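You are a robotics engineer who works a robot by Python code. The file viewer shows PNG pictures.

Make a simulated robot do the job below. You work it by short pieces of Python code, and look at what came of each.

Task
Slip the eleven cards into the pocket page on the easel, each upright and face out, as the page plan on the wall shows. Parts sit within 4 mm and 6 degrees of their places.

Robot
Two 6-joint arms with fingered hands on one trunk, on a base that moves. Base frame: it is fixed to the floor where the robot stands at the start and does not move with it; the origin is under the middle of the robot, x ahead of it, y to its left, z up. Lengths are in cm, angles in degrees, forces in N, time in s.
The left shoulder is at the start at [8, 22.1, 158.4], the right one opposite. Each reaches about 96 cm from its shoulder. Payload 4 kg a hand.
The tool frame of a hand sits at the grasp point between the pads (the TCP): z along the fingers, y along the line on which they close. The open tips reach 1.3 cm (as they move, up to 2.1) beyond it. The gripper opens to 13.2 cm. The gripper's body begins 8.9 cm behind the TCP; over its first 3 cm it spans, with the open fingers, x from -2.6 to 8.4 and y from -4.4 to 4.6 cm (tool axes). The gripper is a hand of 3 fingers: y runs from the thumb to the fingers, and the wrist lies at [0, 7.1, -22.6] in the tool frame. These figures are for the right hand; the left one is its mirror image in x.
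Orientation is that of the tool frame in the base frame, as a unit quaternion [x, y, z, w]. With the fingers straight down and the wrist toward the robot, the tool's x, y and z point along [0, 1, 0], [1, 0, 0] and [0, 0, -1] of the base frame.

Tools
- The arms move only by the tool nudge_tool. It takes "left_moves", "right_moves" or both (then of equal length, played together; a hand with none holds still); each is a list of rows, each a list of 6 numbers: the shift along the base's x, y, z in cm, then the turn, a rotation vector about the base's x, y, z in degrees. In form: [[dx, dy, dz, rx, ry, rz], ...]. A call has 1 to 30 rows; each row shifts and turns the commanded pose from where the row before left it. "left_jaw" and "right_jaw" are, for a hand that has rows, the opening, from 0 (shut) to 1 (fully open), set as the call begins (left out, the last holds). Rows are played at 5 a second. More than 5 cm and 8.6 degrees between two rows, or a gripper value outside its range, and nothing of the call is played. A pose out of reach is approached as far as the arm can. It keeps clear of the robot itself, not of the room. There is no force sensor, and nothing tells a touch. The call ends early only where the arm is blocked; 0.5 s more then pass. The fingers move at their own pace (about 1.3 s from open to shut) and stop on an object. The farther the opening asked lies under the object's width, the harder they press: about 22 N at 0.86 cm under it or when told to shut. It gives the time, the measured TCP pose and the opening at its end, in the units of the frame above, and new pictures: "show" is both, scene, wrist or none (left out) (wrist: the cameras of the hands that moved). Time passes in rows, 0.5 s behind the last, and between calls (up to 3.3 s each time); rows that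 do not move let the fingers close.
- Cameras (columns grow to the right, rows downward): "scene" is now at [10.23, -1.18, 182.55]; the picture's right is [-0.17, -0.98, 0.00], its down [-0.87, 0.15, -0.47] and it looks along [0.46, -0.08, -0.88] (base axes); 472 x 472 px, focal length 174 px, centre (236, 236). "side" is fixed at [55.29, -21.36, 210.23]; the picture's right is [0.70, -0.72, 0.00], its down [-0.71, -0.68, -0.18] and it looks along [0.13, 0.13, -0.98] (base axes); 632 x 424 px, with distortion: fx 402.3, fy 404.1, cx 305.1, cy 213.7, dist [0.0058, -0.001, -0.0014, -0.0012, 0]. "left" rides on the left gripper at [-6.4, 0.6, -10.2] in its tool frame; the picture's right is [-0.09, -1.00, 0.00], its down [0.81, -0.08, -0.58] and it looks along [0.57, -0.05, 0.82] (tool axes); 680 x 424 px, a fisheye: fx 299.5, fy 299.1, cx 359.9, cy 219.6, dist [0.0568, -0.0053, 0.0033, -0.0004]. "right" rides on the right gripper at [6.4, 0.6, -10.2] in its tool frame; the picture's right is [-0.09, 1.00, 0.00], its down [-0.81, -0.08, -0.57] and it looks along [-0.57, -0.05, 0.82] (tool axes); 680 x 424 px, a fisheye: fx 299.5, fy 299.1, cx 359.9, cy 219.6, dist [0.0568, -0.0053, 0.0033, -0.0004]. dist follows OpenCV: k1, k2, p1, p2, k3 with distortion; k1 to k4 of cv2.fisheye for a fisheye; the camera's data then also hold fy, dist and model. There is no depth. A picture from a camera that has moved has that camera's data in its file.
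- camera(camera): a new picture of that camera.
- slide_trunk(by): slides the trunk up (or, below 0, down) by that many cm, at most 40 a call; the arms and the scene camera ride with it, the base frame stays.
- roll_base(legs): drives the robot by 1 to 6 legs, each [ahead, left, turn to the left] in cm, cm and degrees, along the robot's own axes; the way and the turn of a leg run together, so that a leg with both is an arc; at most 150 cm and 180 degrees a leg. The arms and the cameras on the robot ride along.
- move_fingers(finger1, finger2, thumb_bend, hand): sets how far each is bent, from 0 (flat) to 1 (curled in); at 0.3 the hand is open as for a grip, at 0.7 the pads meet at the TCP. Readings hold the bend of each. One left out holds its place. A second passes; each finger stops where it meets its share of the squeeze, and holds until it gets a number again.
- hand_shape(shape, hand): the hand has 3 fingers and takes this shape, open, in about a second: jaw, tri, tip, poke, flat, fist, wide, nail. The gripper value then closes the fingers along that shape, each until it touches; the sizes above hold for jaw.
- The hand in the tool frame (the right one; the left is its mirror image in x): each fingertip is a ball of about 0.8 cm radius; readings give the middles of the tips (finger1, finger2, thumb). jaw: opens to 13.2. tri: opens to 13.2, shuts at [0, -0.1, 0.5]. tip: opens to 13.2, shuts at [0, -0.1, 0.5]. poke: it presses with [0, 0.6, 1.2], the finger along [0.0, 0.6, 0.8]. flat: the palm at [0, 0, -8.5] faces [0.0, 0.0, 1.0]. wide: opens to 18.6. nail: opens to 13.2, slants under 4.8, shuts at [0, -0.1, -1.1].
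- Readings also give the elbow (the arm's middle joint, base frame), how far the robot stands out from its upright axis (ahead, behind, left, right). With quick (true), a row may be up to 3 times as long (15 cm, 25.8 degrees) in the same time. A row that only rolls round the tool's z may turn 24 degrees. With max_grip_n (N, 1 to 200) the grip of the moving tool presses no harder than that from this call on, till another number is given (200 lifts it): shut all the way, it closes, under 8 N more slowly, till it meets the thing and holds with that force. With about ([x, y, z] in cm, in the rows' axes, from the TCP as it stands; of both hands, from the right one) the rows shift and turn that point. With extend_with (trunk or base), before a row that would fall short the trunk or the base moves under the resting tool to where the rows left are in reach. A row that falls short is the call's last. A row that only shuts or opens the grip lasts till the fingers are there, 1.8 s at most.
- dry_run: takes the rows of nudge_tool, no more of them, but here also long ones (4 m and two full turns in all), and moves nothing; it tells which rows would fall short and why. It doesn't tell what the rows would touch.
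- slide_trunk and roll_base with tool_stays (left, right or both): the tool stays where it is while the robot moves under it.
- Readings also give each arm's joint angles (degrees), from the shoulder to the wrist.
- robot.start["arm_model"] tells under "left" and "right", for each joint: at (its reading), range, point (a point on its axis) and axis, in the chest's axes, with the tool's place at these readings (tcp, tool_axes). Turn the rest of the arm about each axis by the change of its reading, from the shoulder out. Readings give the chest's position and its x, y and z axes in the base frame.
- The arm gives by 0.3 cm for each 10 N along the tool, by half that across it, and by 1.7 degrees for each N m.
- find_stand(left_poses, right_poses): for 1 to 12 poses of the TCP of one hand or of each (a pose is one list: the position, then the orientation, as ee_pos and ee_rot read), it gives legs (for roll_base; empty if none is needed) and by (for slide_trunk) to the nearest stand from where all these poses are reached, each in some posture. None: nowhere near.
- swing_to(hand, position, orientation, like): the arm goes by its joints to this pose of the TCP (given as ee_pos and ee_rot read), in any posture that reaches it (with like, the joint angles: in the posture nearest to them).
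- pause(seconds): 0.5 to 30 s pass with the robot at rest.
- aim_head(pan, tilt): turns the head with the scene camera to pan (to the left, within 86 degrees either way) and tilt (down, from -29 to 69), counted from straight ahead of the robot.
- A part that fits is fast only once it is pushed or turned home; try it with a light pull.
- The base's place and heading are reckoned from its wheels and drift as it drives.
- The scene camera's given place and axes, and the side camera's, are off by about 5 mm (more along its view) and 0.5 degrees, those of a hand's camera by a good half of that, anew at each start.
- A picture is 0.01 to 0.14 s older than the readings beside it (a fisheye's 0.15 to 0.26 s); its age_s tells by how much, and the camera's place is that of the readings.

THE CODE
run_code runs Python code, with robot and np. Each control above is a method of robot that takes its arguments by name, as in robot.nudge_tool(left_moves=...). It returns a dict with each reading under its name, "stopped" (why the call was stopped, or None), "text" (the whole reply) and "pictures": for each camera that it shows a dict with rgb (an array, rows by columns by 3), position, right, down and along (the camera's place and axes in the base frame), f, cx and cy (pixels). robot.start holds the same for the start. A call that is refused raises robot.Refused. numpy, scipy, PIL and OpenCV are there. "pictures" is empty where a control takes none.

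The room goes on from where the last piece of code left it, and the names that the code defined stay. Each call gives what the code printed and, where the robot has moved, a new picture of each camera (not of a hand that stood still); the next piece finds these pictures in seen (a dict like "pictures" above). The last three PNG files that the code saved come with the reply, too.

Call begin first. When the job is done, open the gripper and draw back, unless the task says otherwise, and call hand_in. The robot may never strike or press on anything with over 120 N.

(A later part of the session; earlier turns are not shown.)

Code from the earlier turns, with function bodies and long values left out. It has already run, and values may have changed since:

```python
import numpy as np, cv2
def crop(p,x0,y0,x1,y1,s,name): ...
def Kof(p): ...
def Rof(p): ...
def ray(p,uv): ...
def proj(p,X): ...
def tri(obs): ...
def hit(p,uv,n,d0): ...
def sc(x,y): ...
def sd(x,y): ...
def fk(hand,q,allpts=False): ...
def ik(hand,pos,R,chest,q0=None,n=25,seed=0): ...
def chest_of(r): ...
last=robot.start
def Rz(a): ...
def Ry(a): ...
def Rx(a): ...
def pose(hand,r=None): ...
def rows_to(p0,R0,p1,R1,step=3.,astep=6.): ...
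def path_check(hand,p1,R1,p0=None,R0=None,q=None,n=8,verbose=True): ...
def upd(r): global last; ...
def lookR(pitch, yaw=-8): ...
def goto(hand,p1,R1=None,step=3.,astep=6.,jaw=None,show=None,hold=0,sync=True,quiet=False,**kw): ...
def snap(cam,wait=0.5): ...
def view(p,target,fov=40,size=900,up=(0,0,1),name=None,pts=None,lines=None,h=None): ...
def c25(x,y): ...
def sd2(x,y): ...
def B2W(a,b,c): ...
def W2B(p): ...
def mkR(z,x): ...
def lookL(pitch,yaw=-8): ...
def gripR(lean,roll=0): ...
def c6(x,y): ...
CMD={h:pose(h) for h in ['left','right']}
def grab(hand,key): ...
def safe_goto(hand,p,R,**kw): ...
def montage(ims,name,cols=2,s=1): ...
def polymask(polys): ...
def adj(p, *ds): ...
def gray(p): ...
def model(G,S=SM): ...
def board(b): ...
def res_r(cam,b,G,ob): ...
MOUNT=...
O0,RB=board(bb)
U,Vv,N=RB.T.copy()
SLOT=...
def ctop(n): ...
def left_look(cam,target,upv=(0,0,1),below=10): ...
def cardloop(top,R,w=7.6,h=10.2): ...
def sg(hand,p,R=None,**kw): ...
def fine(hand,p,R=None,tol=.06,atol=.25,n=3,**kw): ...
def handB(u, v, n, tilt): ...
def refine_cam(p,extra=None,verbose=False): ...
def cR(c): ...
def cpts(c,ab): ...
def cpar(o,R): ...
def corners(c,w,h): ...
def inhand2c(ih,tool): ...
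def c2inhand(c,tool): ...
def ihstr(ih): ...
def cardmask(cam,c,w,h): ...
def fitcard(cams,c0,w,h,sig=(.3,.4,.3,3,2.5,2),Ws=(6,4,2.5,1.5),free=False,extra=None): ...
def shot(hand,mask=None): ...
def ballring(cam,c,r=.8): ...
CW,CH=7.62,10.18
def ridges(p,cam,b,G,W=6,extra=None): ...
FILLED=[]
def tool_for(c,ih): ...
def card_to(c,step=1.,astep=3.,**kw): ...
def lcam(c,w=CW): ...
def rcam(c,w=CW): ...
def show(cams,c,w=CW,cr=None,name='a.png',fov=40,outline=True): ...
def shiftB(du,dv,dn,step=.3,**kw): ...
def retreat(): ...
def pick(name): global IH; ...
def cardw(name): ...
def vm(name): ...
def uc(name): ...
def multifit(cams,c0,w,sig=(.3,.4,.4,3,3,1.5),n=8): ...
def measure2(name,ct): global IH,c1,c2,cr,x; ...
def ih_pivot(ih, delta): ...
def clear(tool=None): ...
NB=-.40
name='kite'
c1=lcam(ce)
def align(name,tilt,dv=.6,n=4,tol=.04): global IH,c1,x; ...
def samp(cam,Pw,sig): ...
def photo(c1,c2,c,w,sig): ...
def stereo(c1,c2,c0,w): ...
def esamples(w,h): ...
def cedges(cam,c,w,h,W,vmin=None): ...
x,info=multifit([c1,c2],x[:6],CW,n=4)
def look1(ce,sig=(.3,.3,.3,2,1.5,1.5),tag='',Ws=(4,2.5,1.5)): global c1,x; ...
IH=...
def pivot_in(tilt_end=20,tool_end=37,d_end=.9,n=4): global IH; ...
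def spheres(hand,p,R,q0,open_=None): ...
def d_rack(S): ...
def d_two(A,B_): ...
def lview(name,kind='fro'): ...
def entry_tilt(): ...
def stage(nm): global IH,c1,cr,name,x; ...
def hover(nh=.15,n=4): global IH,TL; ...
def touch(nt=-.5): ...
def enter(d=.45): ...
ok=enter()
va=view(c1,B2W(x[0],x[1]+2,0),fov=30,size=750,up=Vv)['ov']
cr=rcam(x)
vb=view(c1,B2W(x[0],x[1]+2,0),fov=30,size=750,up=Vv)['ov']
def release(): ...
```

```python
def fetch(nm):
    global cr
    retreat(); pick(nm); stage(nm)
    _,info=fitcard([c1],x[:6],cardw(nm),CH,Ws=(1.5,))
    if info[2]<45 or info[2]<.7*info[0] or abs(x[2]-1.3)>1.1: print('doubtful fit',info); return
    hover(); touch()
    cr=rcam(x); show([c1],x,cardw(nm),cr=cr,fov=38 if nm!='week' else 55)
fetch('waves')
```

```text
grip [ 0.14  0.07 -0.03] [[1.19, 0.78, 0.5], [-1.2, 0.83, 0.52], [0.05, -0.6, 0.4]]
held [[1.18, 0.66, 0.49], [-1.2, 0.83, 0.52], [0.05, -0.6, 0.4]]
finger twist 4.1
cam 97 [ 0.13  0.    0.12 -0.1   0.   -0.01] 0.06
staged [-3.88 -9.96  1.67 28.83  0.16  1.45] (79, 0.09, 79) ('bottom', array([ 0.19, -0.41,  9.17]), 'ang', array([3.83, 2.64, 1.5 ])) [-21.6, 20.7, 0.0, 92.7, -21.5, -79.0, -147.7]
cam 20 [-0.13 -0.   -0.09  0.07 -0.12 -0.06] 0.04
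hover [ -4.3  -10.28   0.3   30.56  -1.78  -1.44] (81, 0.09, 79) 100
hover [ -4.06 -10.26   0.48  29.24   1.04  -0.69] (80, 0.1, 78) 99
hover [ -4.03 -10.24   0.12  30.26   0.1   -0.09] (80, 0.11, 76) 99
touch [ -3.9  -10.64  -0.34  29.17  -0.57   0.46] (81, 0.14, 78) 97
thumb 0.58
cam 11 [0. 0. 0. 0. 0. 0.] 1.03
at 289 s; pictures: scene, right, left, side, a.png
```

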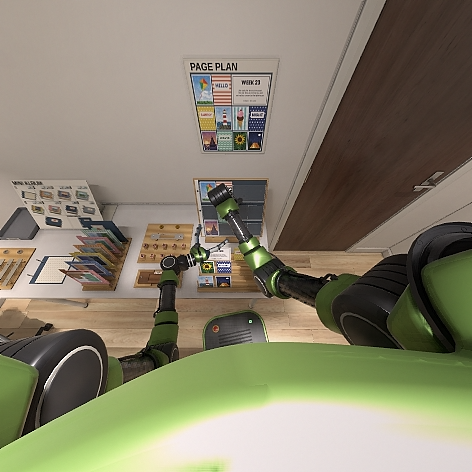

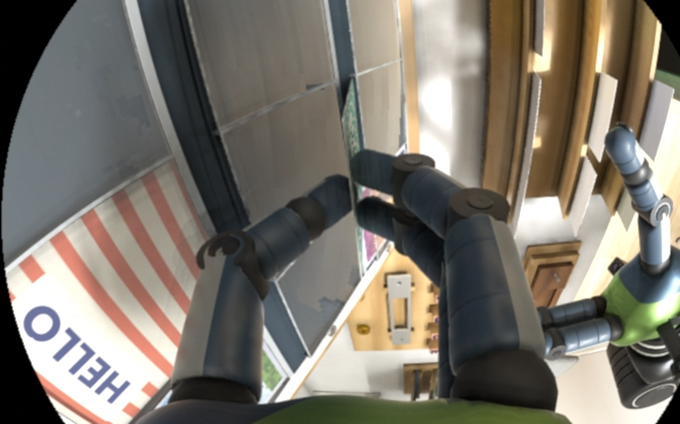

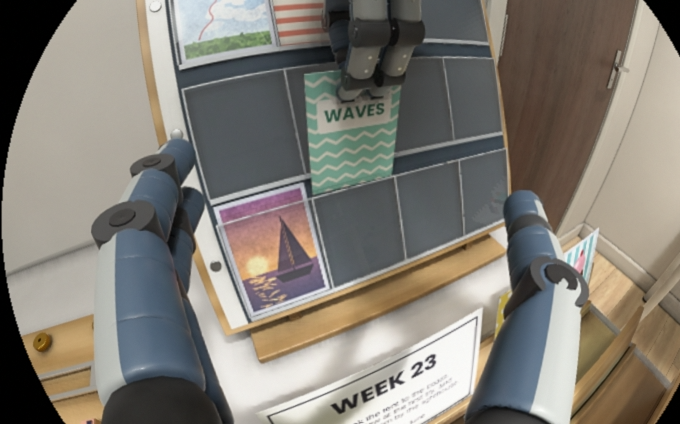

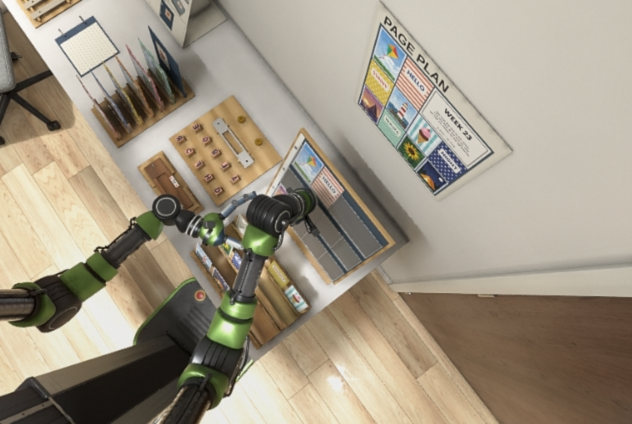

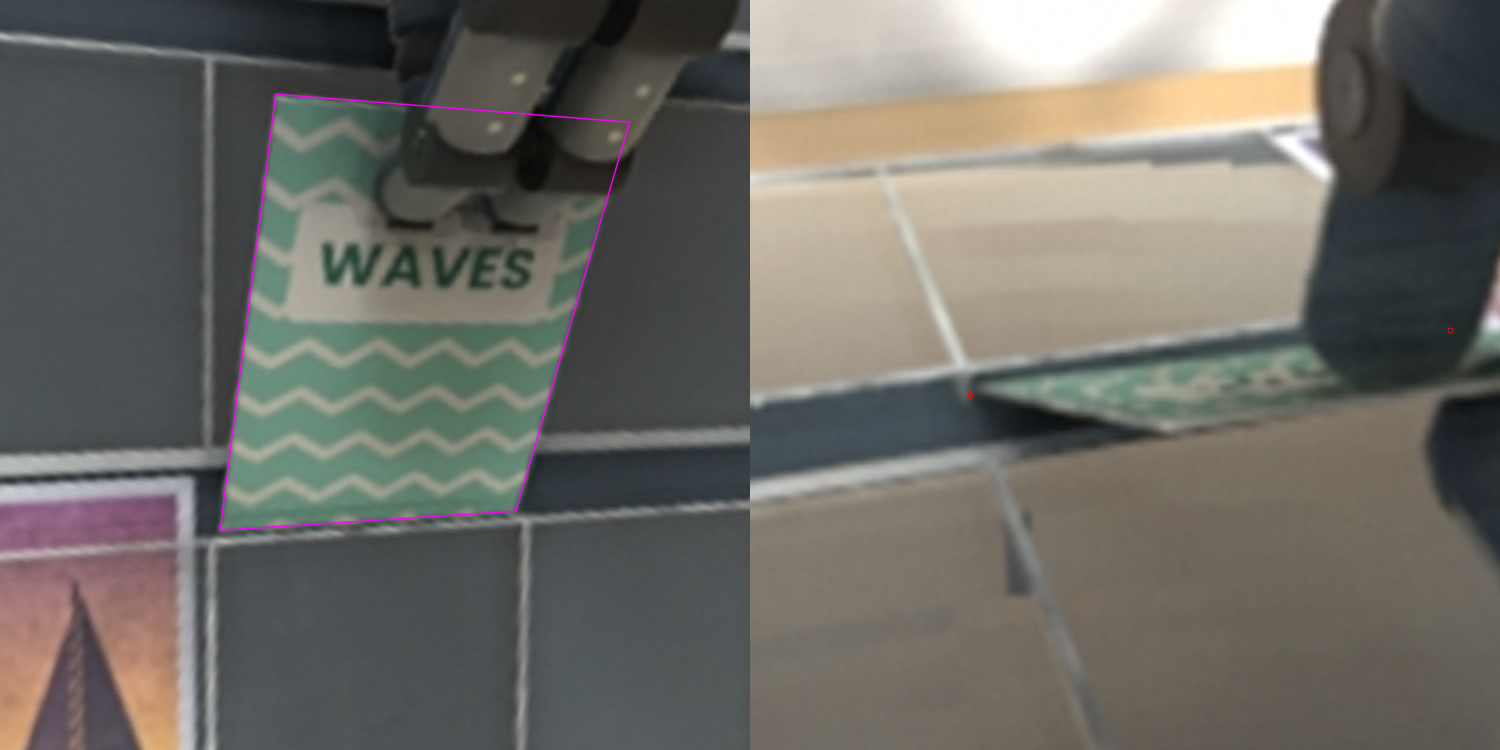

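```python
def centre(tol=.06):
    for i in range(5):
        e=uc(name)-x[0]
        if abs(e)<tol: return True
        ce=x[:6].copy(); ce[0]+=e*.85
        if i%2==0: shiftB(e*.85,0,0)
        else: shiftB(0,0,.3); shiftB(e*.3,0,0); shiftB(0,0,-.3,step=.15)
        look1(ce,tag='centre')
    return abs(uc(name)-x[0])<tol
def insert():
    global cr
    if not centre(): print('not centred'); return False
    ok=enter(); va=view(c1,B2W(x[0],x[1]+2,0),fov=30 if name!='week' else 50,size=750,up=Vv)['ov']
    if ok:
        ce=pivot_in(21,39,.85)
        look1(ce,tag='piv',sig=(.2,.3,.1,2,1.,2))
        ok=x[1]<vm(name)-.65 and x[3]<23 and abs(x[5])<2 and abs(x[0]-uc(name))<.2 and x[2]<-.2
    vb=view(c1,B2W(x[0],x[1]+2,0),fov=30 if name!='week' else 50,size=750,up=Vv)['ov']; montage([va,vb],'a.png')
    return ok
print(insert())
```

```text
centre [ -4.15 -10.68  -0.24  29.2   -1.48  -0.08] (78, 0.2, 71) 97
centre [ -3.91 -10.71  -0.38  28.42  -2.51   0.22] (79, 0.14, 68) 97
centre [ -4.05 -10.89  -0.31  26.39  -2.55  -0.2 ] (81, 0.16, 66) 97
in [ -4.14 -11.24  -0.27  27.47  -1.41   0.11] (80, 0.1, 76) 95
delta 17.4 thumb [[3.32, 1.2], [2.19, 0.68], [1.13, 1.68], [-1.33, 1.69], [6.67, 4.69]]
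piv [ -4.08 -11.5   -0.3   21.52  -0.59   0.35] (81, 0.1, 76) 95
True
at 299 s; pictures: scene, right, side, a.png
```

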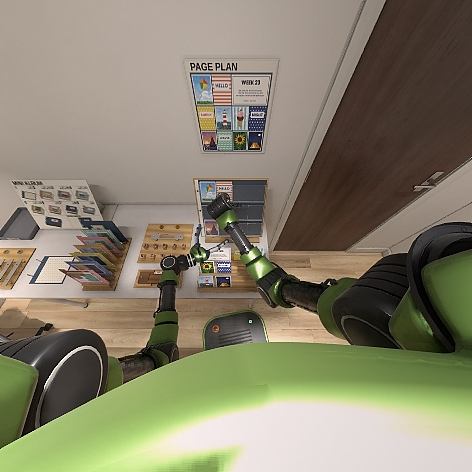

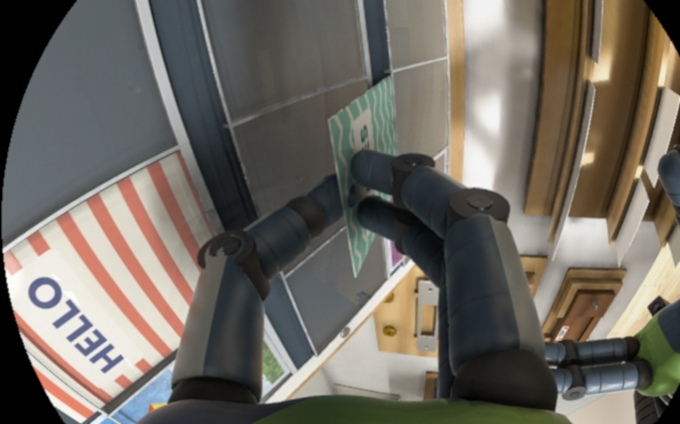

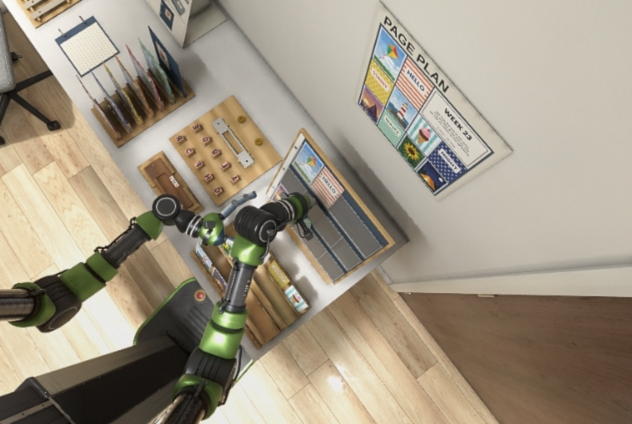

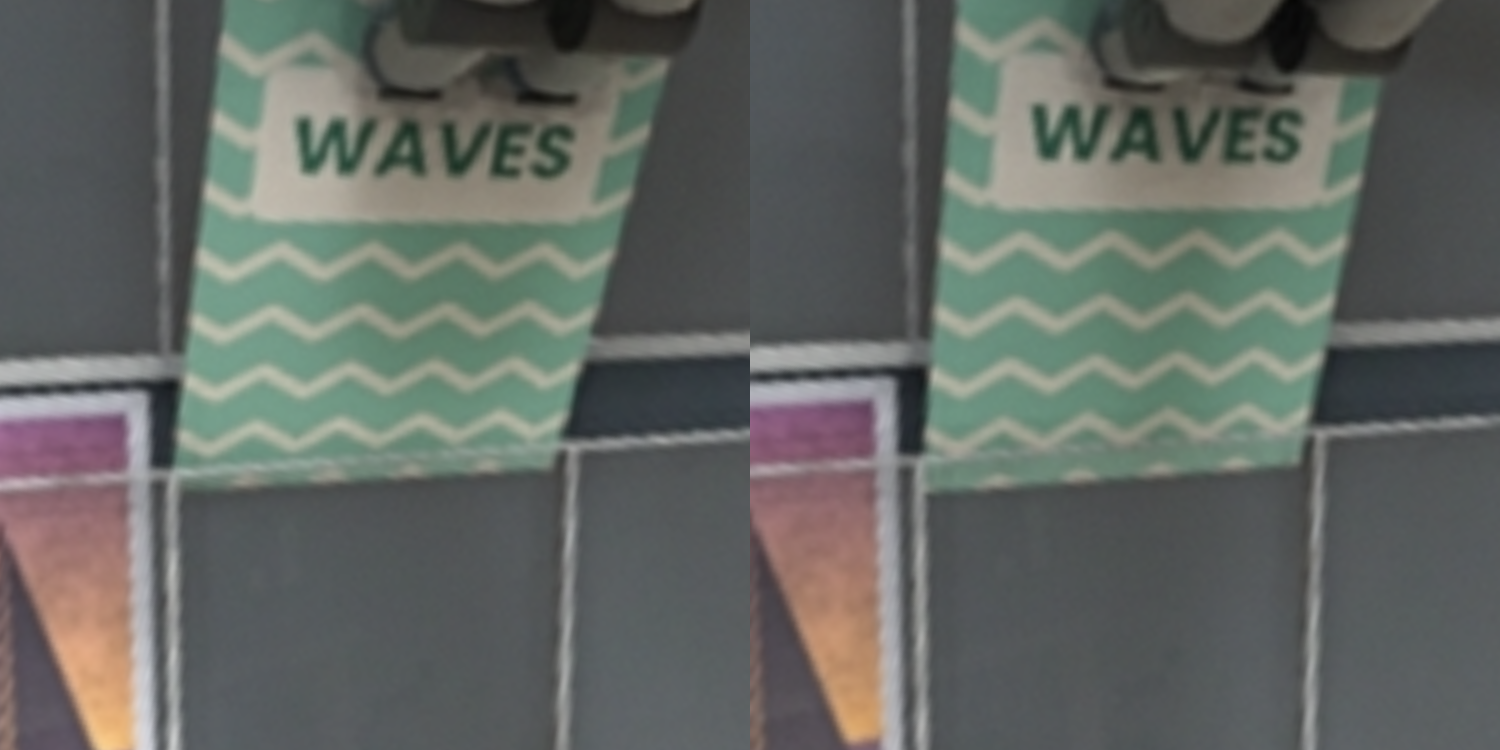

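```python
shiftB(0,-.15,0)
def touch(nt=-.5):
    ct=np.array([uc(name),vm(name)+.6,nt,TL,0,0]); card_to(ct,step=.2,astep=2)
    ce=ct.copy(); ce[2]=NB; look1(ce,tag='touch'); print('thumb',clear()[:,1].min().round(2))
def hover(nh=.15,n=4):
    global IH,TL
    TL=entry_tilt() if SLOT[name][1]<1 else 14
    for i in range(n):
        ct=np.array([uc(name),vm(name)+.75,nh,TL,0,0]); card_to(ct,step=.3,astep=2)
        look1(ct,tag='hover'); IH=c2inhand(x[:6],CMD['right'])
        if i and abs(x[0]-uc(name))<.1 and abs(x[5])<.7 and abs(x[4])<1.2: break
if release(): fetch('sunfl')
```

```text
home waves [-0.12 -0.05  0.09  0.28 -0.18 -0.06] (85, 0.22, 56)
grip [-0.08  0.08  0.04] [[1.16, 0.83, 0.57], [-1.15, 0.74, 0.61], [0.02, -0.69, 0.5]]
held [[1.16, 0.83, 0.57], [-1.15, 0.74, 0.61], [0.02, -0.69, 0.5]]
finger twist -2.2
cam 63 [ 0.04  0.    0.03 -0.02 -0.02  0.02] 0.04
staged [  4.   -10.06   1.92  27.59   1.4    0.11] (155, 0.1, 150) ('bottom', array([ 0.03, -0.13,  9.16]), 'ang', array([2.59, 0.09, 0.05])) [-13.2, 15.2, 0.0, 101.0, -14.7, -78.5, -159.5]
cam 31 [-0.01 -0.02 -0.02  0.01 -0.04 -0.02] 0.04
hover [  3.88 -10.16   0.06  29.78   0.03  -0.26] (156, 0.08, 151) 68
hover [ 4.07 -9.98  0.13 30.74  0.04  0.09] (154, 0.1, 150) 68
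touch [  4.07 -10.37  -0.4   29.22   0.11   0.05] (154, 0.08, 154) 69
thumb 0.96
cam 23 [-0.2  -0.02 -0.01  0.02 -0.28  0.07] 0.05
at 333 s; pictures: scene, right, left, side, home.png, a.png
```

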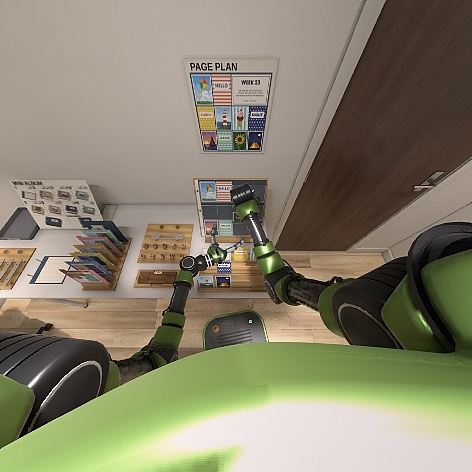

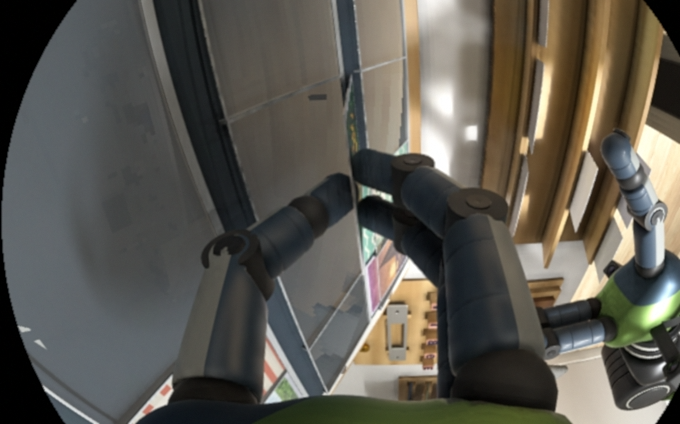

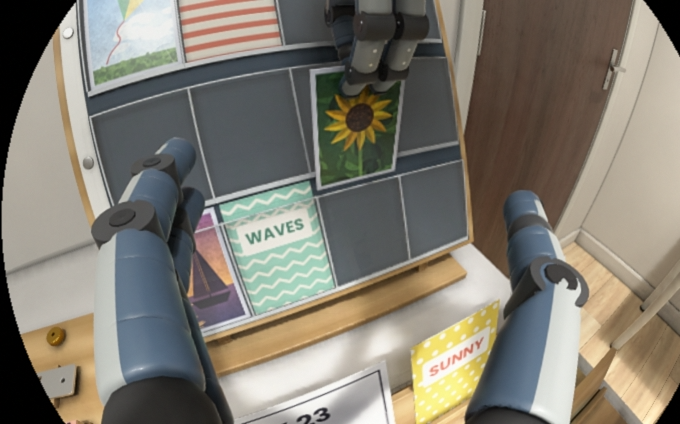

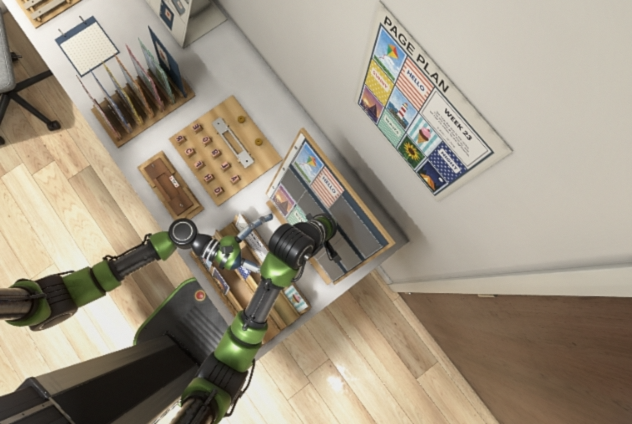

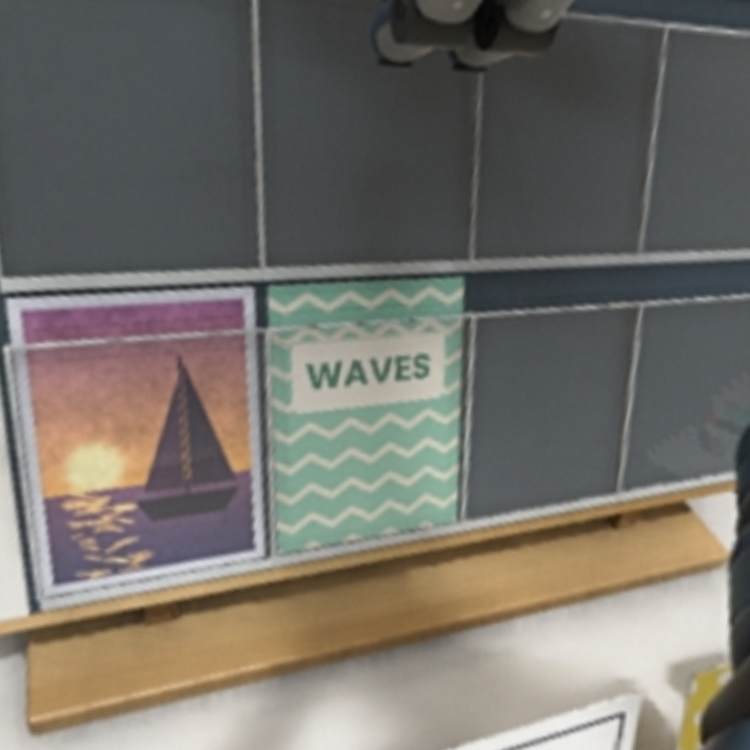

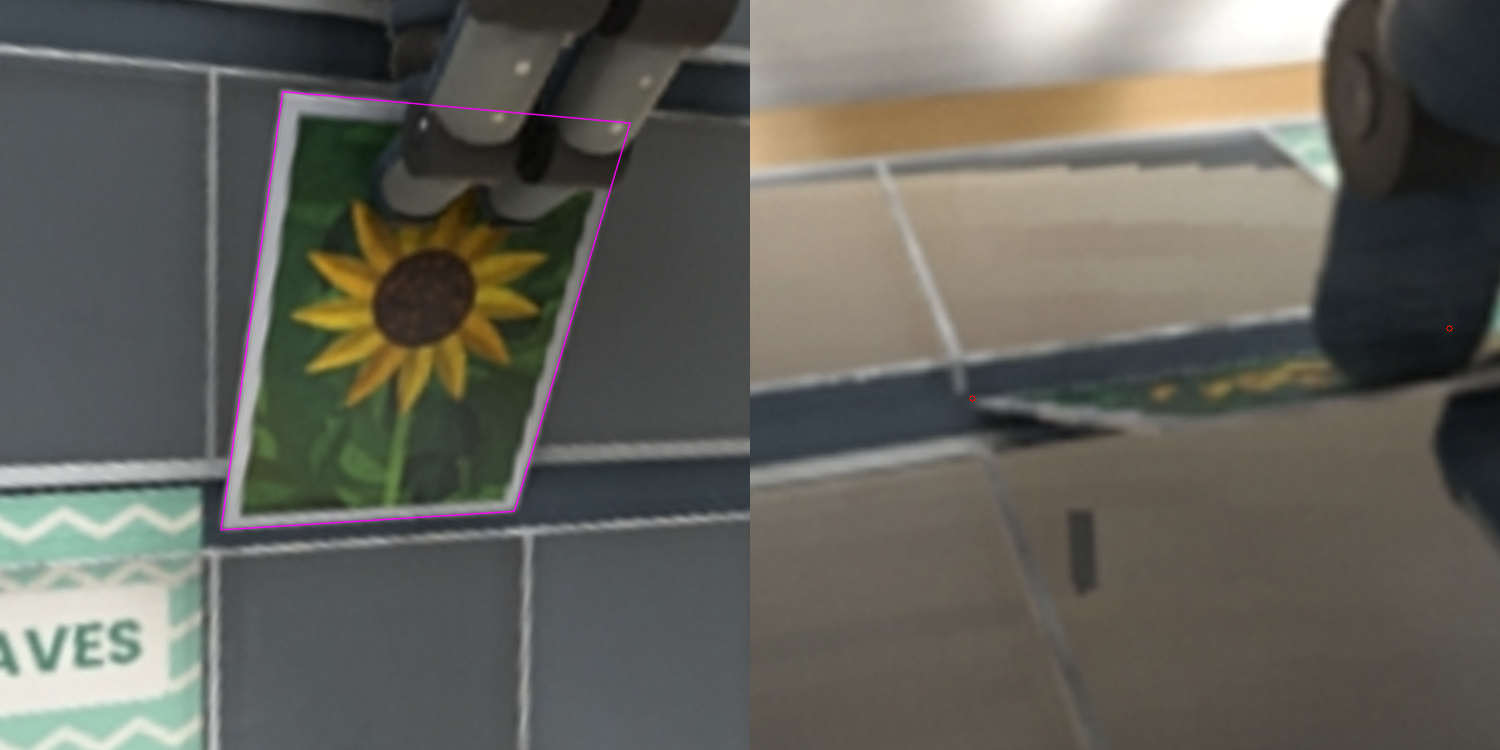

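```python
def enter(d=.45):
    dv=(vm(name)-d)-x[1]; du=.5*(uc(name)-x[0]); ce=x[:6].copy(); ce[1]+=dv; ce[0]+=du
    rows=[list(map(float,np.r_[RB@[du,0,0],0,0,0]))]; n=int(np.ceil(abs(dv)/.15))
    rows+=[list(map(float,np.r_[RB@[0,dv/n,0],0,0,0]))]*n
    upd(robot.nudge_tool(right_moves=rows)); CMD['right']=(CMD['right'][0]+RB@[du,dv,0],CMD['right'][1])
    look1(ce,tag='in',sig=(.2,.3,.15,2,1.5,1.5),Ws=(3,2,1.5))
    return abs(x[1]-ce[1])<.22 and abs(x[0]-uc(name))<.16 and abs(x[5])<1.5 and x[2]<-.2
centre.__defaults__=(.08,)
print(insert())
```

```text
in [  3.95 -11.27  -0.39  29.29   0.15   0.01] (131, 0.1, 129) 62
delta 18.9 thumb [[3.16, 1.29], [2.04, 0.77], [0.97, 1.77], [-1.48, 1.78], [6.51, 4.78]]
piv [  4.01 -11.65  -0.41  20.61   0.28   0.46] (149, 0.08, 147) 60
True
at 338 s; pictures: scene, right, side, a.png
```

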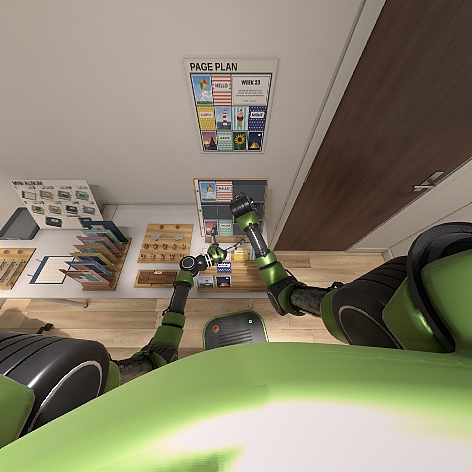

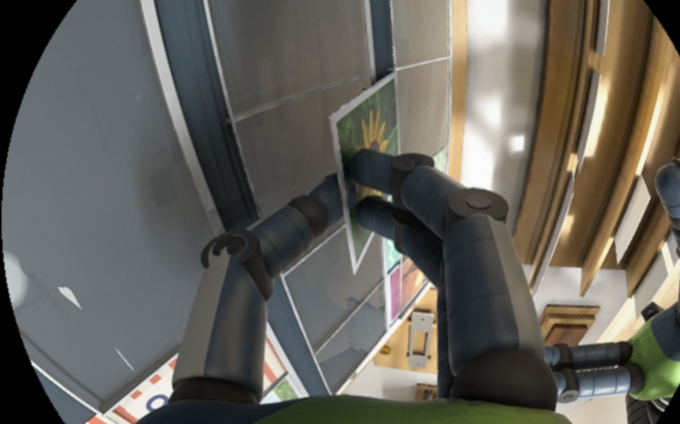

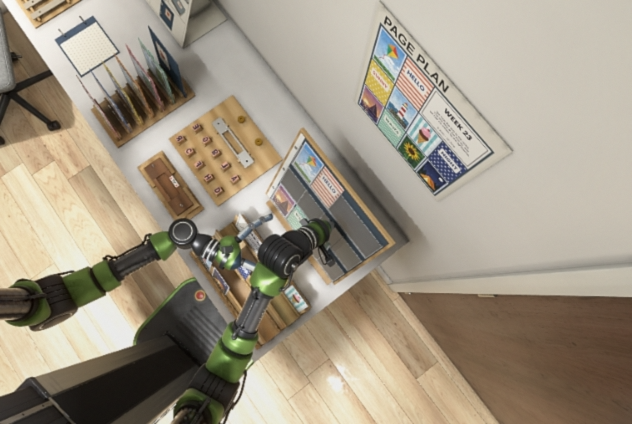

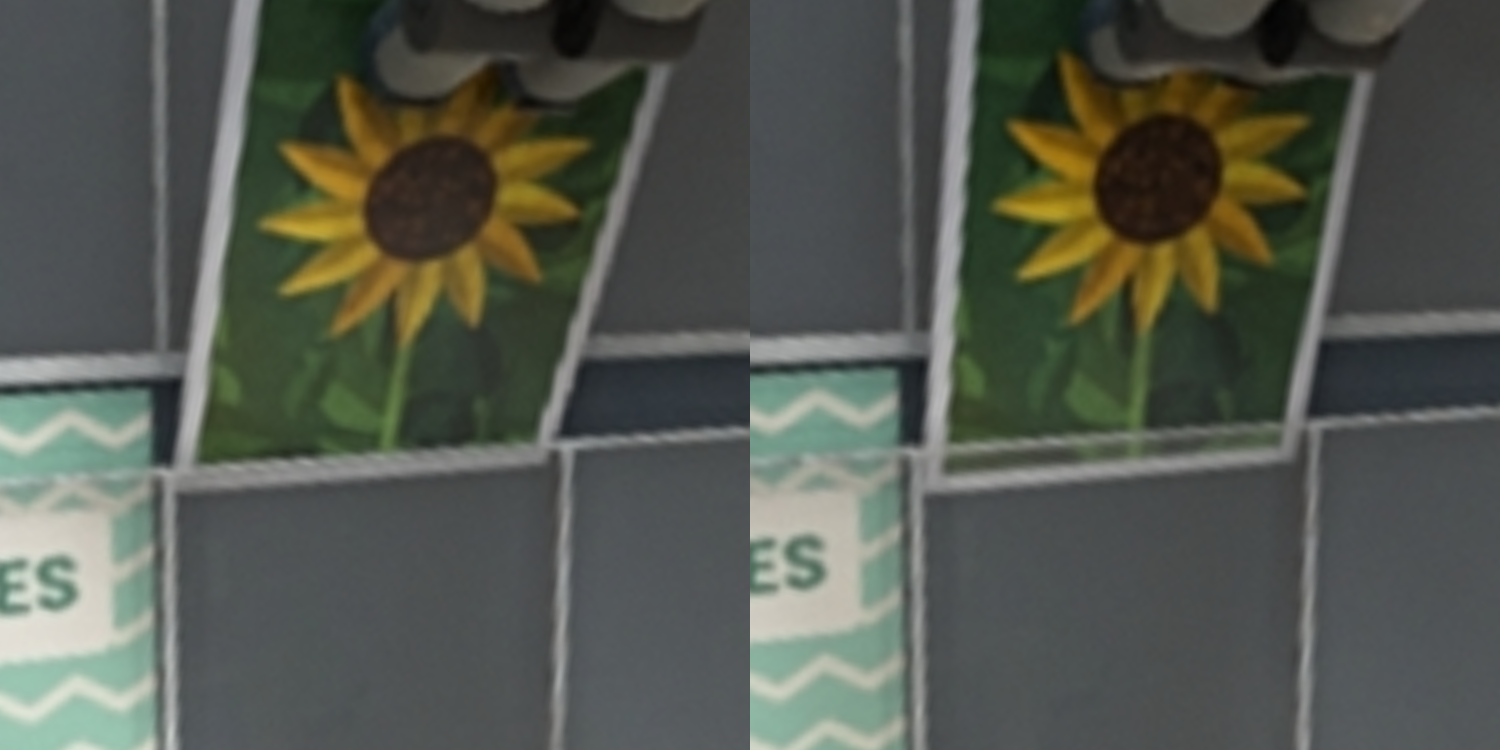

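```python
if release(): fetch('tent')
```

```text
home sunfl [ 0.08  0.02 -0.11  0.19  0.28 -0.01] (164, 0.21, 157)
grip [0.   0.07 0.15] [[1.24, 0.7, 0.45], [-1.18, 0.61, 0.58], [0.01, -0.72, 0.43]]
held [[1.24, 0.7, 0.45], [-1.18, 0.61, 0.58], [0.01, -0.72, 0.43]]
finger twist -2.2
cam 57 [ 0.06 -0.03  0.07  0.01  0.12  0.09] 0.03
staged [11.97 -9.67  1.9  29.51 -2.54  0.95] (141, 0.11, 136) ('bottom', array([-0.  , -0.32,  8.82]), 'ang', array([ 4.51, -3.86,  0.94])) [-3.4, 11.3, 0.0, 106.5, -8.4, -78.4, -168.4]
cam 28 [ 0.   -0.04  0.01 -0.05 -0.04  0.1 ] 0.04
hover [ 11.92 -10.03   0.03  32.38   0.05   0.04] (135, 0.09, 131) 63
hover [ 12.05 -10.01   0.22  32.43  -0.02   0.09] (134, 0.12, 133) 62
touch [ 12.06 -10.25  -0.34  31.51  -0.06   0.04] (136, 0.08, 136) 61
thumb 0.88
cam 24 [-0.01  0.01 -0.01 -0.04 -0.03  0.03] 0.07
at 374 s; pictures: scene, right, left, side, home.png, a.png
```

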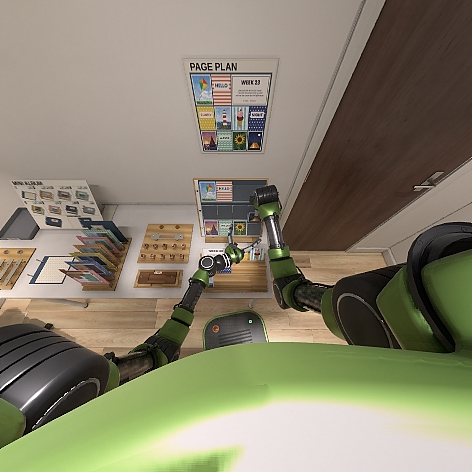

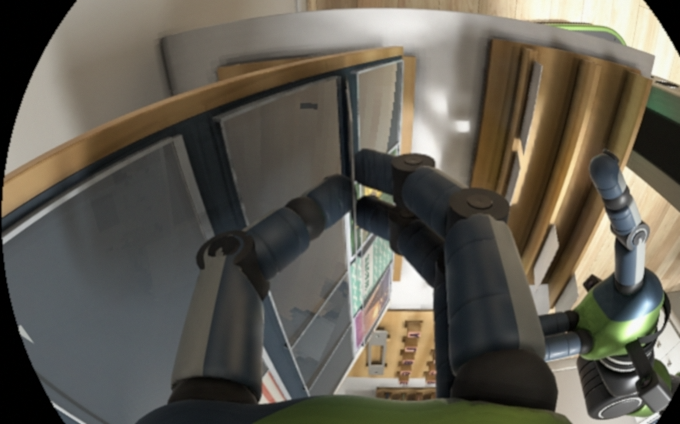

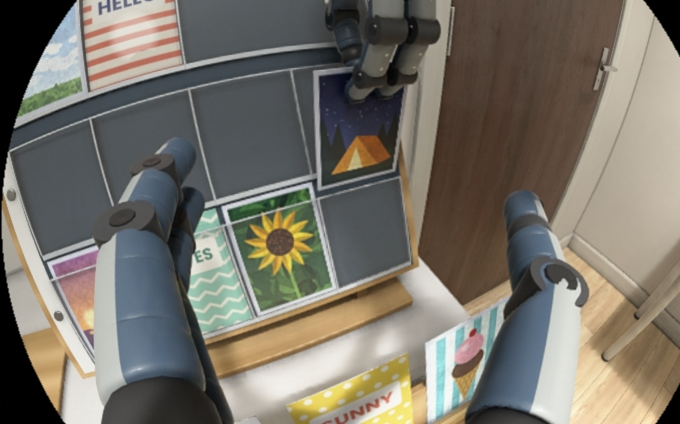

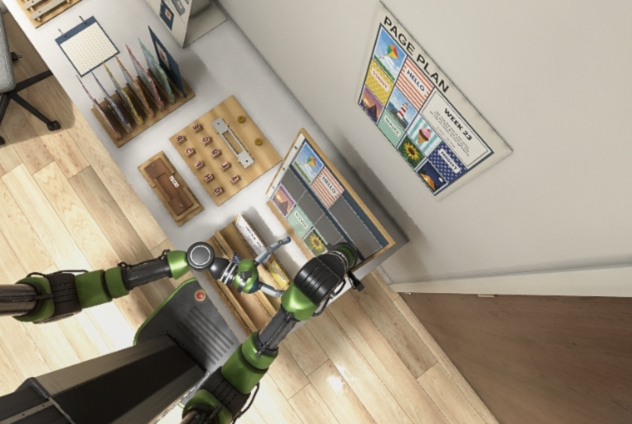

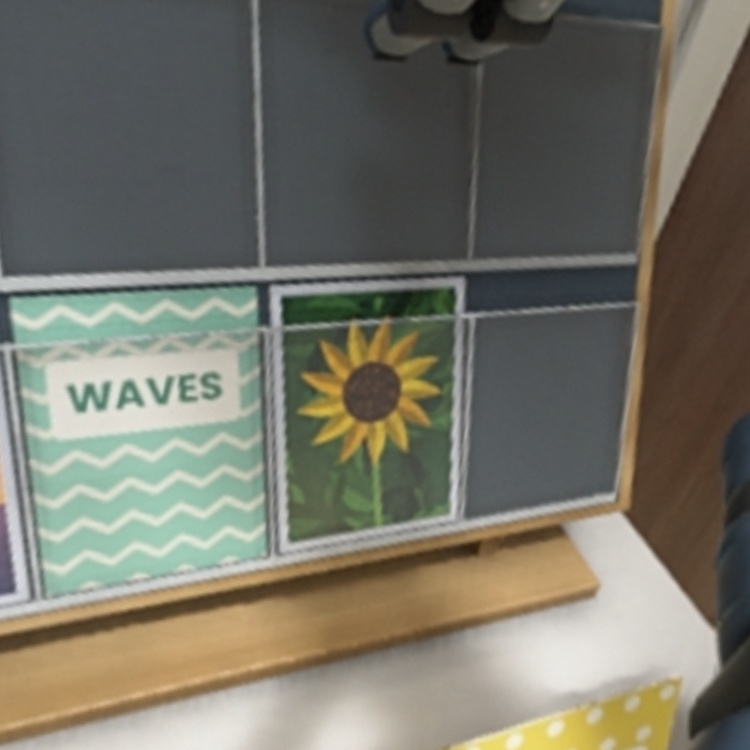

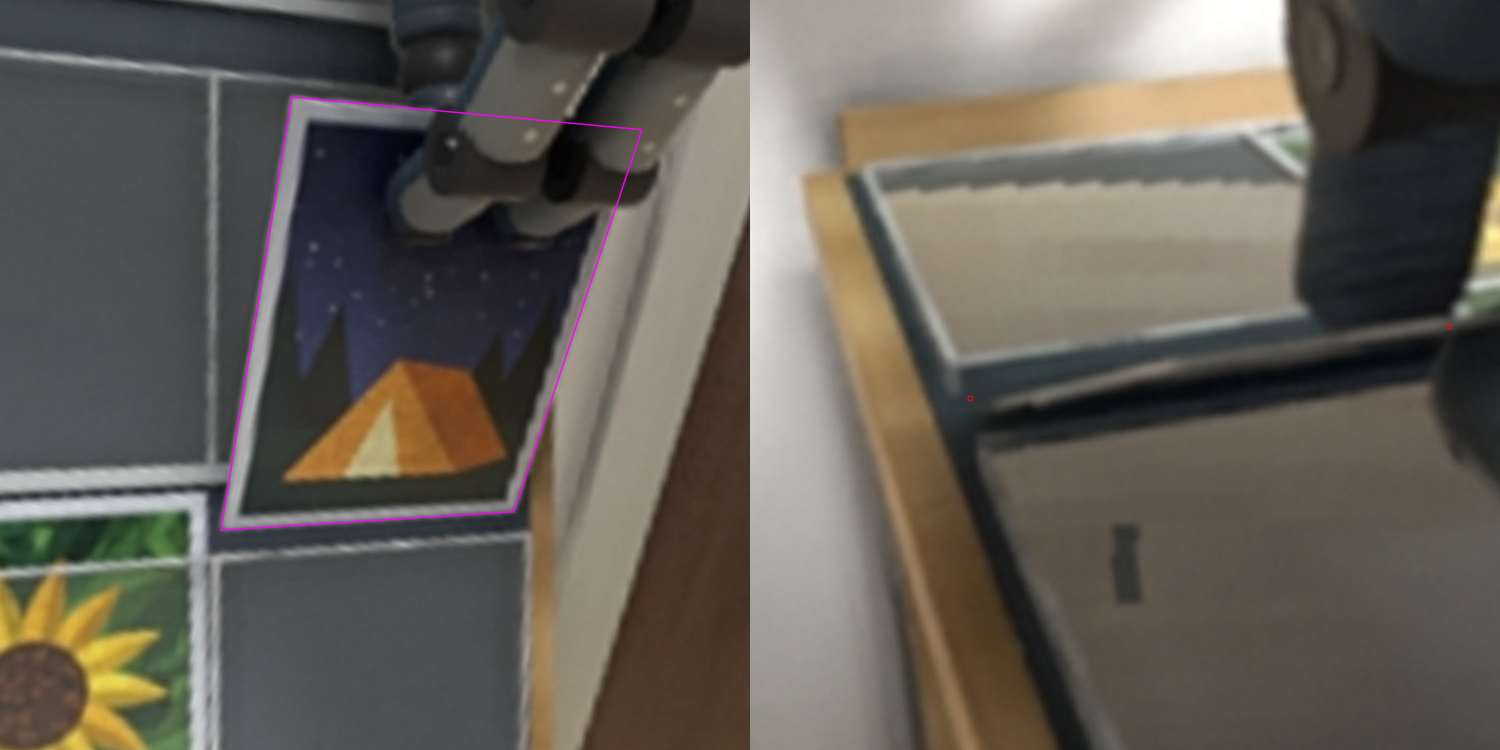

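```python
print(insert())
```

```text
in [ 12.01 -11.38  -0.32  30.94   0.02  -0.05] (136, 0.17, 136) 56
delta 20.8 thumb [[2.79, 1.08], [1.67, 0.56], [0.6, 1.56], [-1.85, 1.57], [6.14, 4.57]]
piv [ 11.87 -11.66  -0.34  21.43  -0.64  -1.3 ] (144, 0.09, 137) 55
True
at 379 s; pictures: scene, right, side, a.png
```

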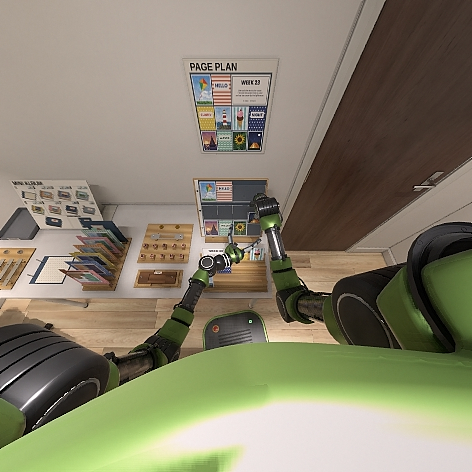

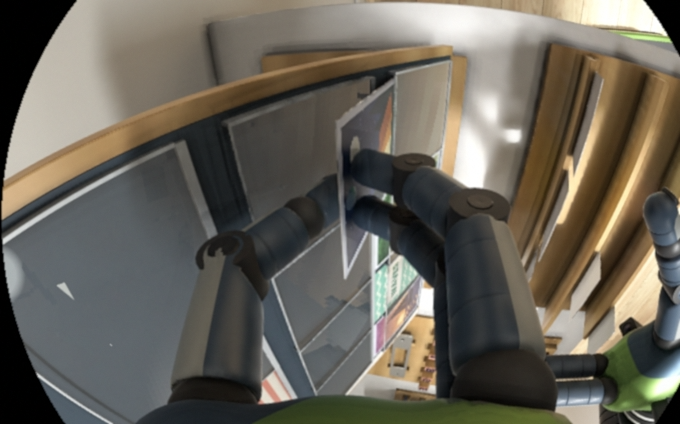

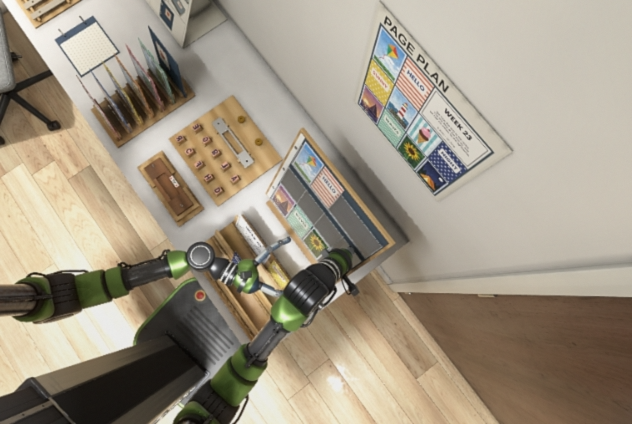

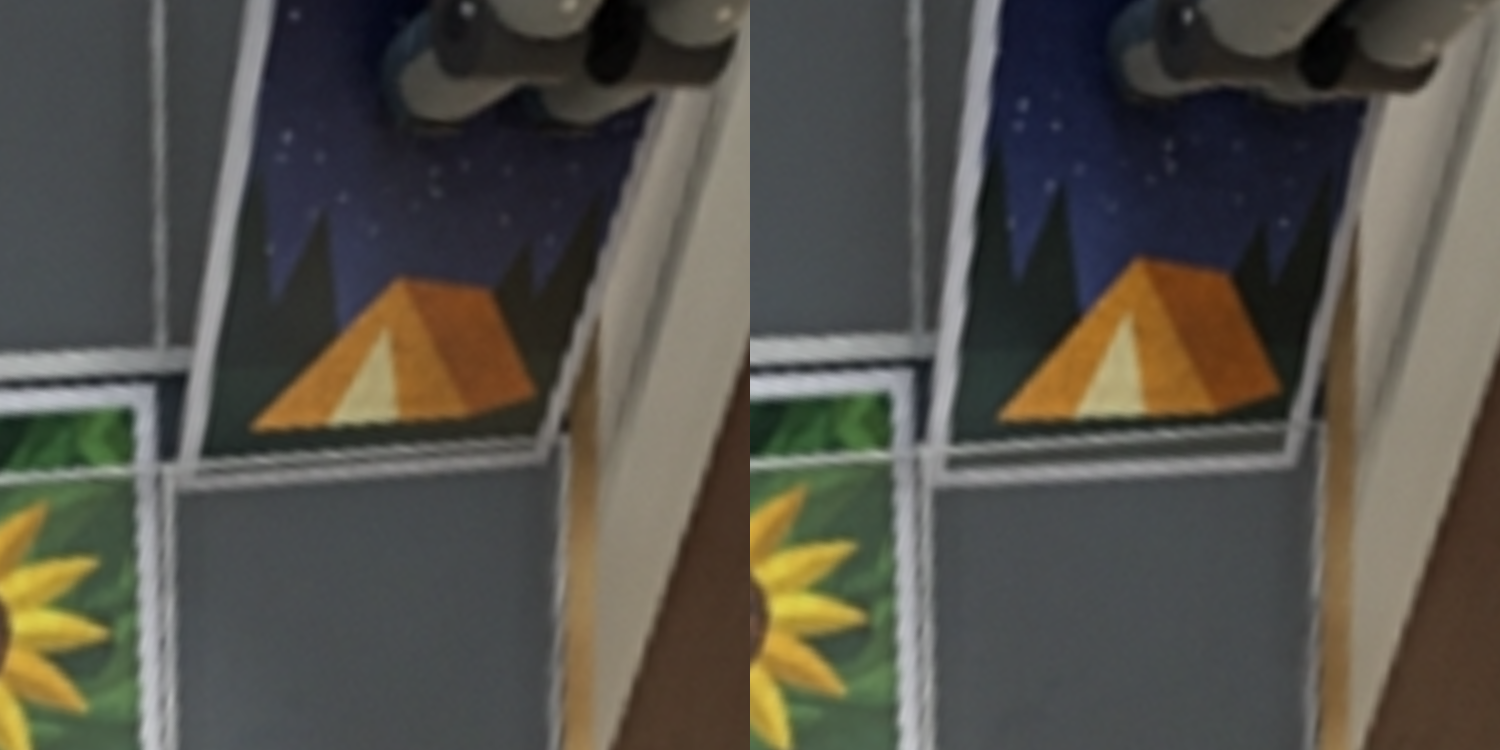

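```python
if release(): fetch('sunny')
```

```text
home tent [-0.09  0.02 -0.    0.38 -0.22  0.05] (164, 0.21, 158)
grip [-0.26 -0.15  0.13] [[1.18, 0.63, 0.62], [-1.2, 0.61, 0.43], [0.07, -0.81, 0.38]]
held [[1.18, 0.49, 0.51], [-1.2, 0.61, 0.43], [0.07, -0.81, 0.38]]
finger twist 2.9
cam 84 [ 0.08  0.04 -0.   -0.09 -0.01 -0.04] 0.07
staged [-12.02   0.77   1.29  30.1    2.45  -0.99] (83, 0.11, 79) ('bottom', array([ 0.05, -0.71,  9.42]), 'ang', array([ 5.1 ,  4.2 , -0.99])) [-26.0, 38.0, 0.0, 80.8, -23.7, -85.6, -146.4]
cam 14 [0. 0. 0. 0. 0. 0.] 0.17
hover [-12.22   0.73   0.12  30.35  -0.53  -0.92] (84, 0.12, 74) 89
hover [-12.14   0.75   0.15  30.2    0.15  -0.43] (84, 0.14, 78) 91
hover [-11.95   0.78   0.14  29.45   0.26   0.02] (85, 0.1, 84) 90
touch [-12.09   0.47  -0.    28.08   1.83  -0.41] (85, 0.16, 77) 86
thumb 0.76
cam 4 [0. 0. 0. 0. 0. 0.] 0.46
at 414 s; pictures: scene, right, left, side, home.png, a.png
```

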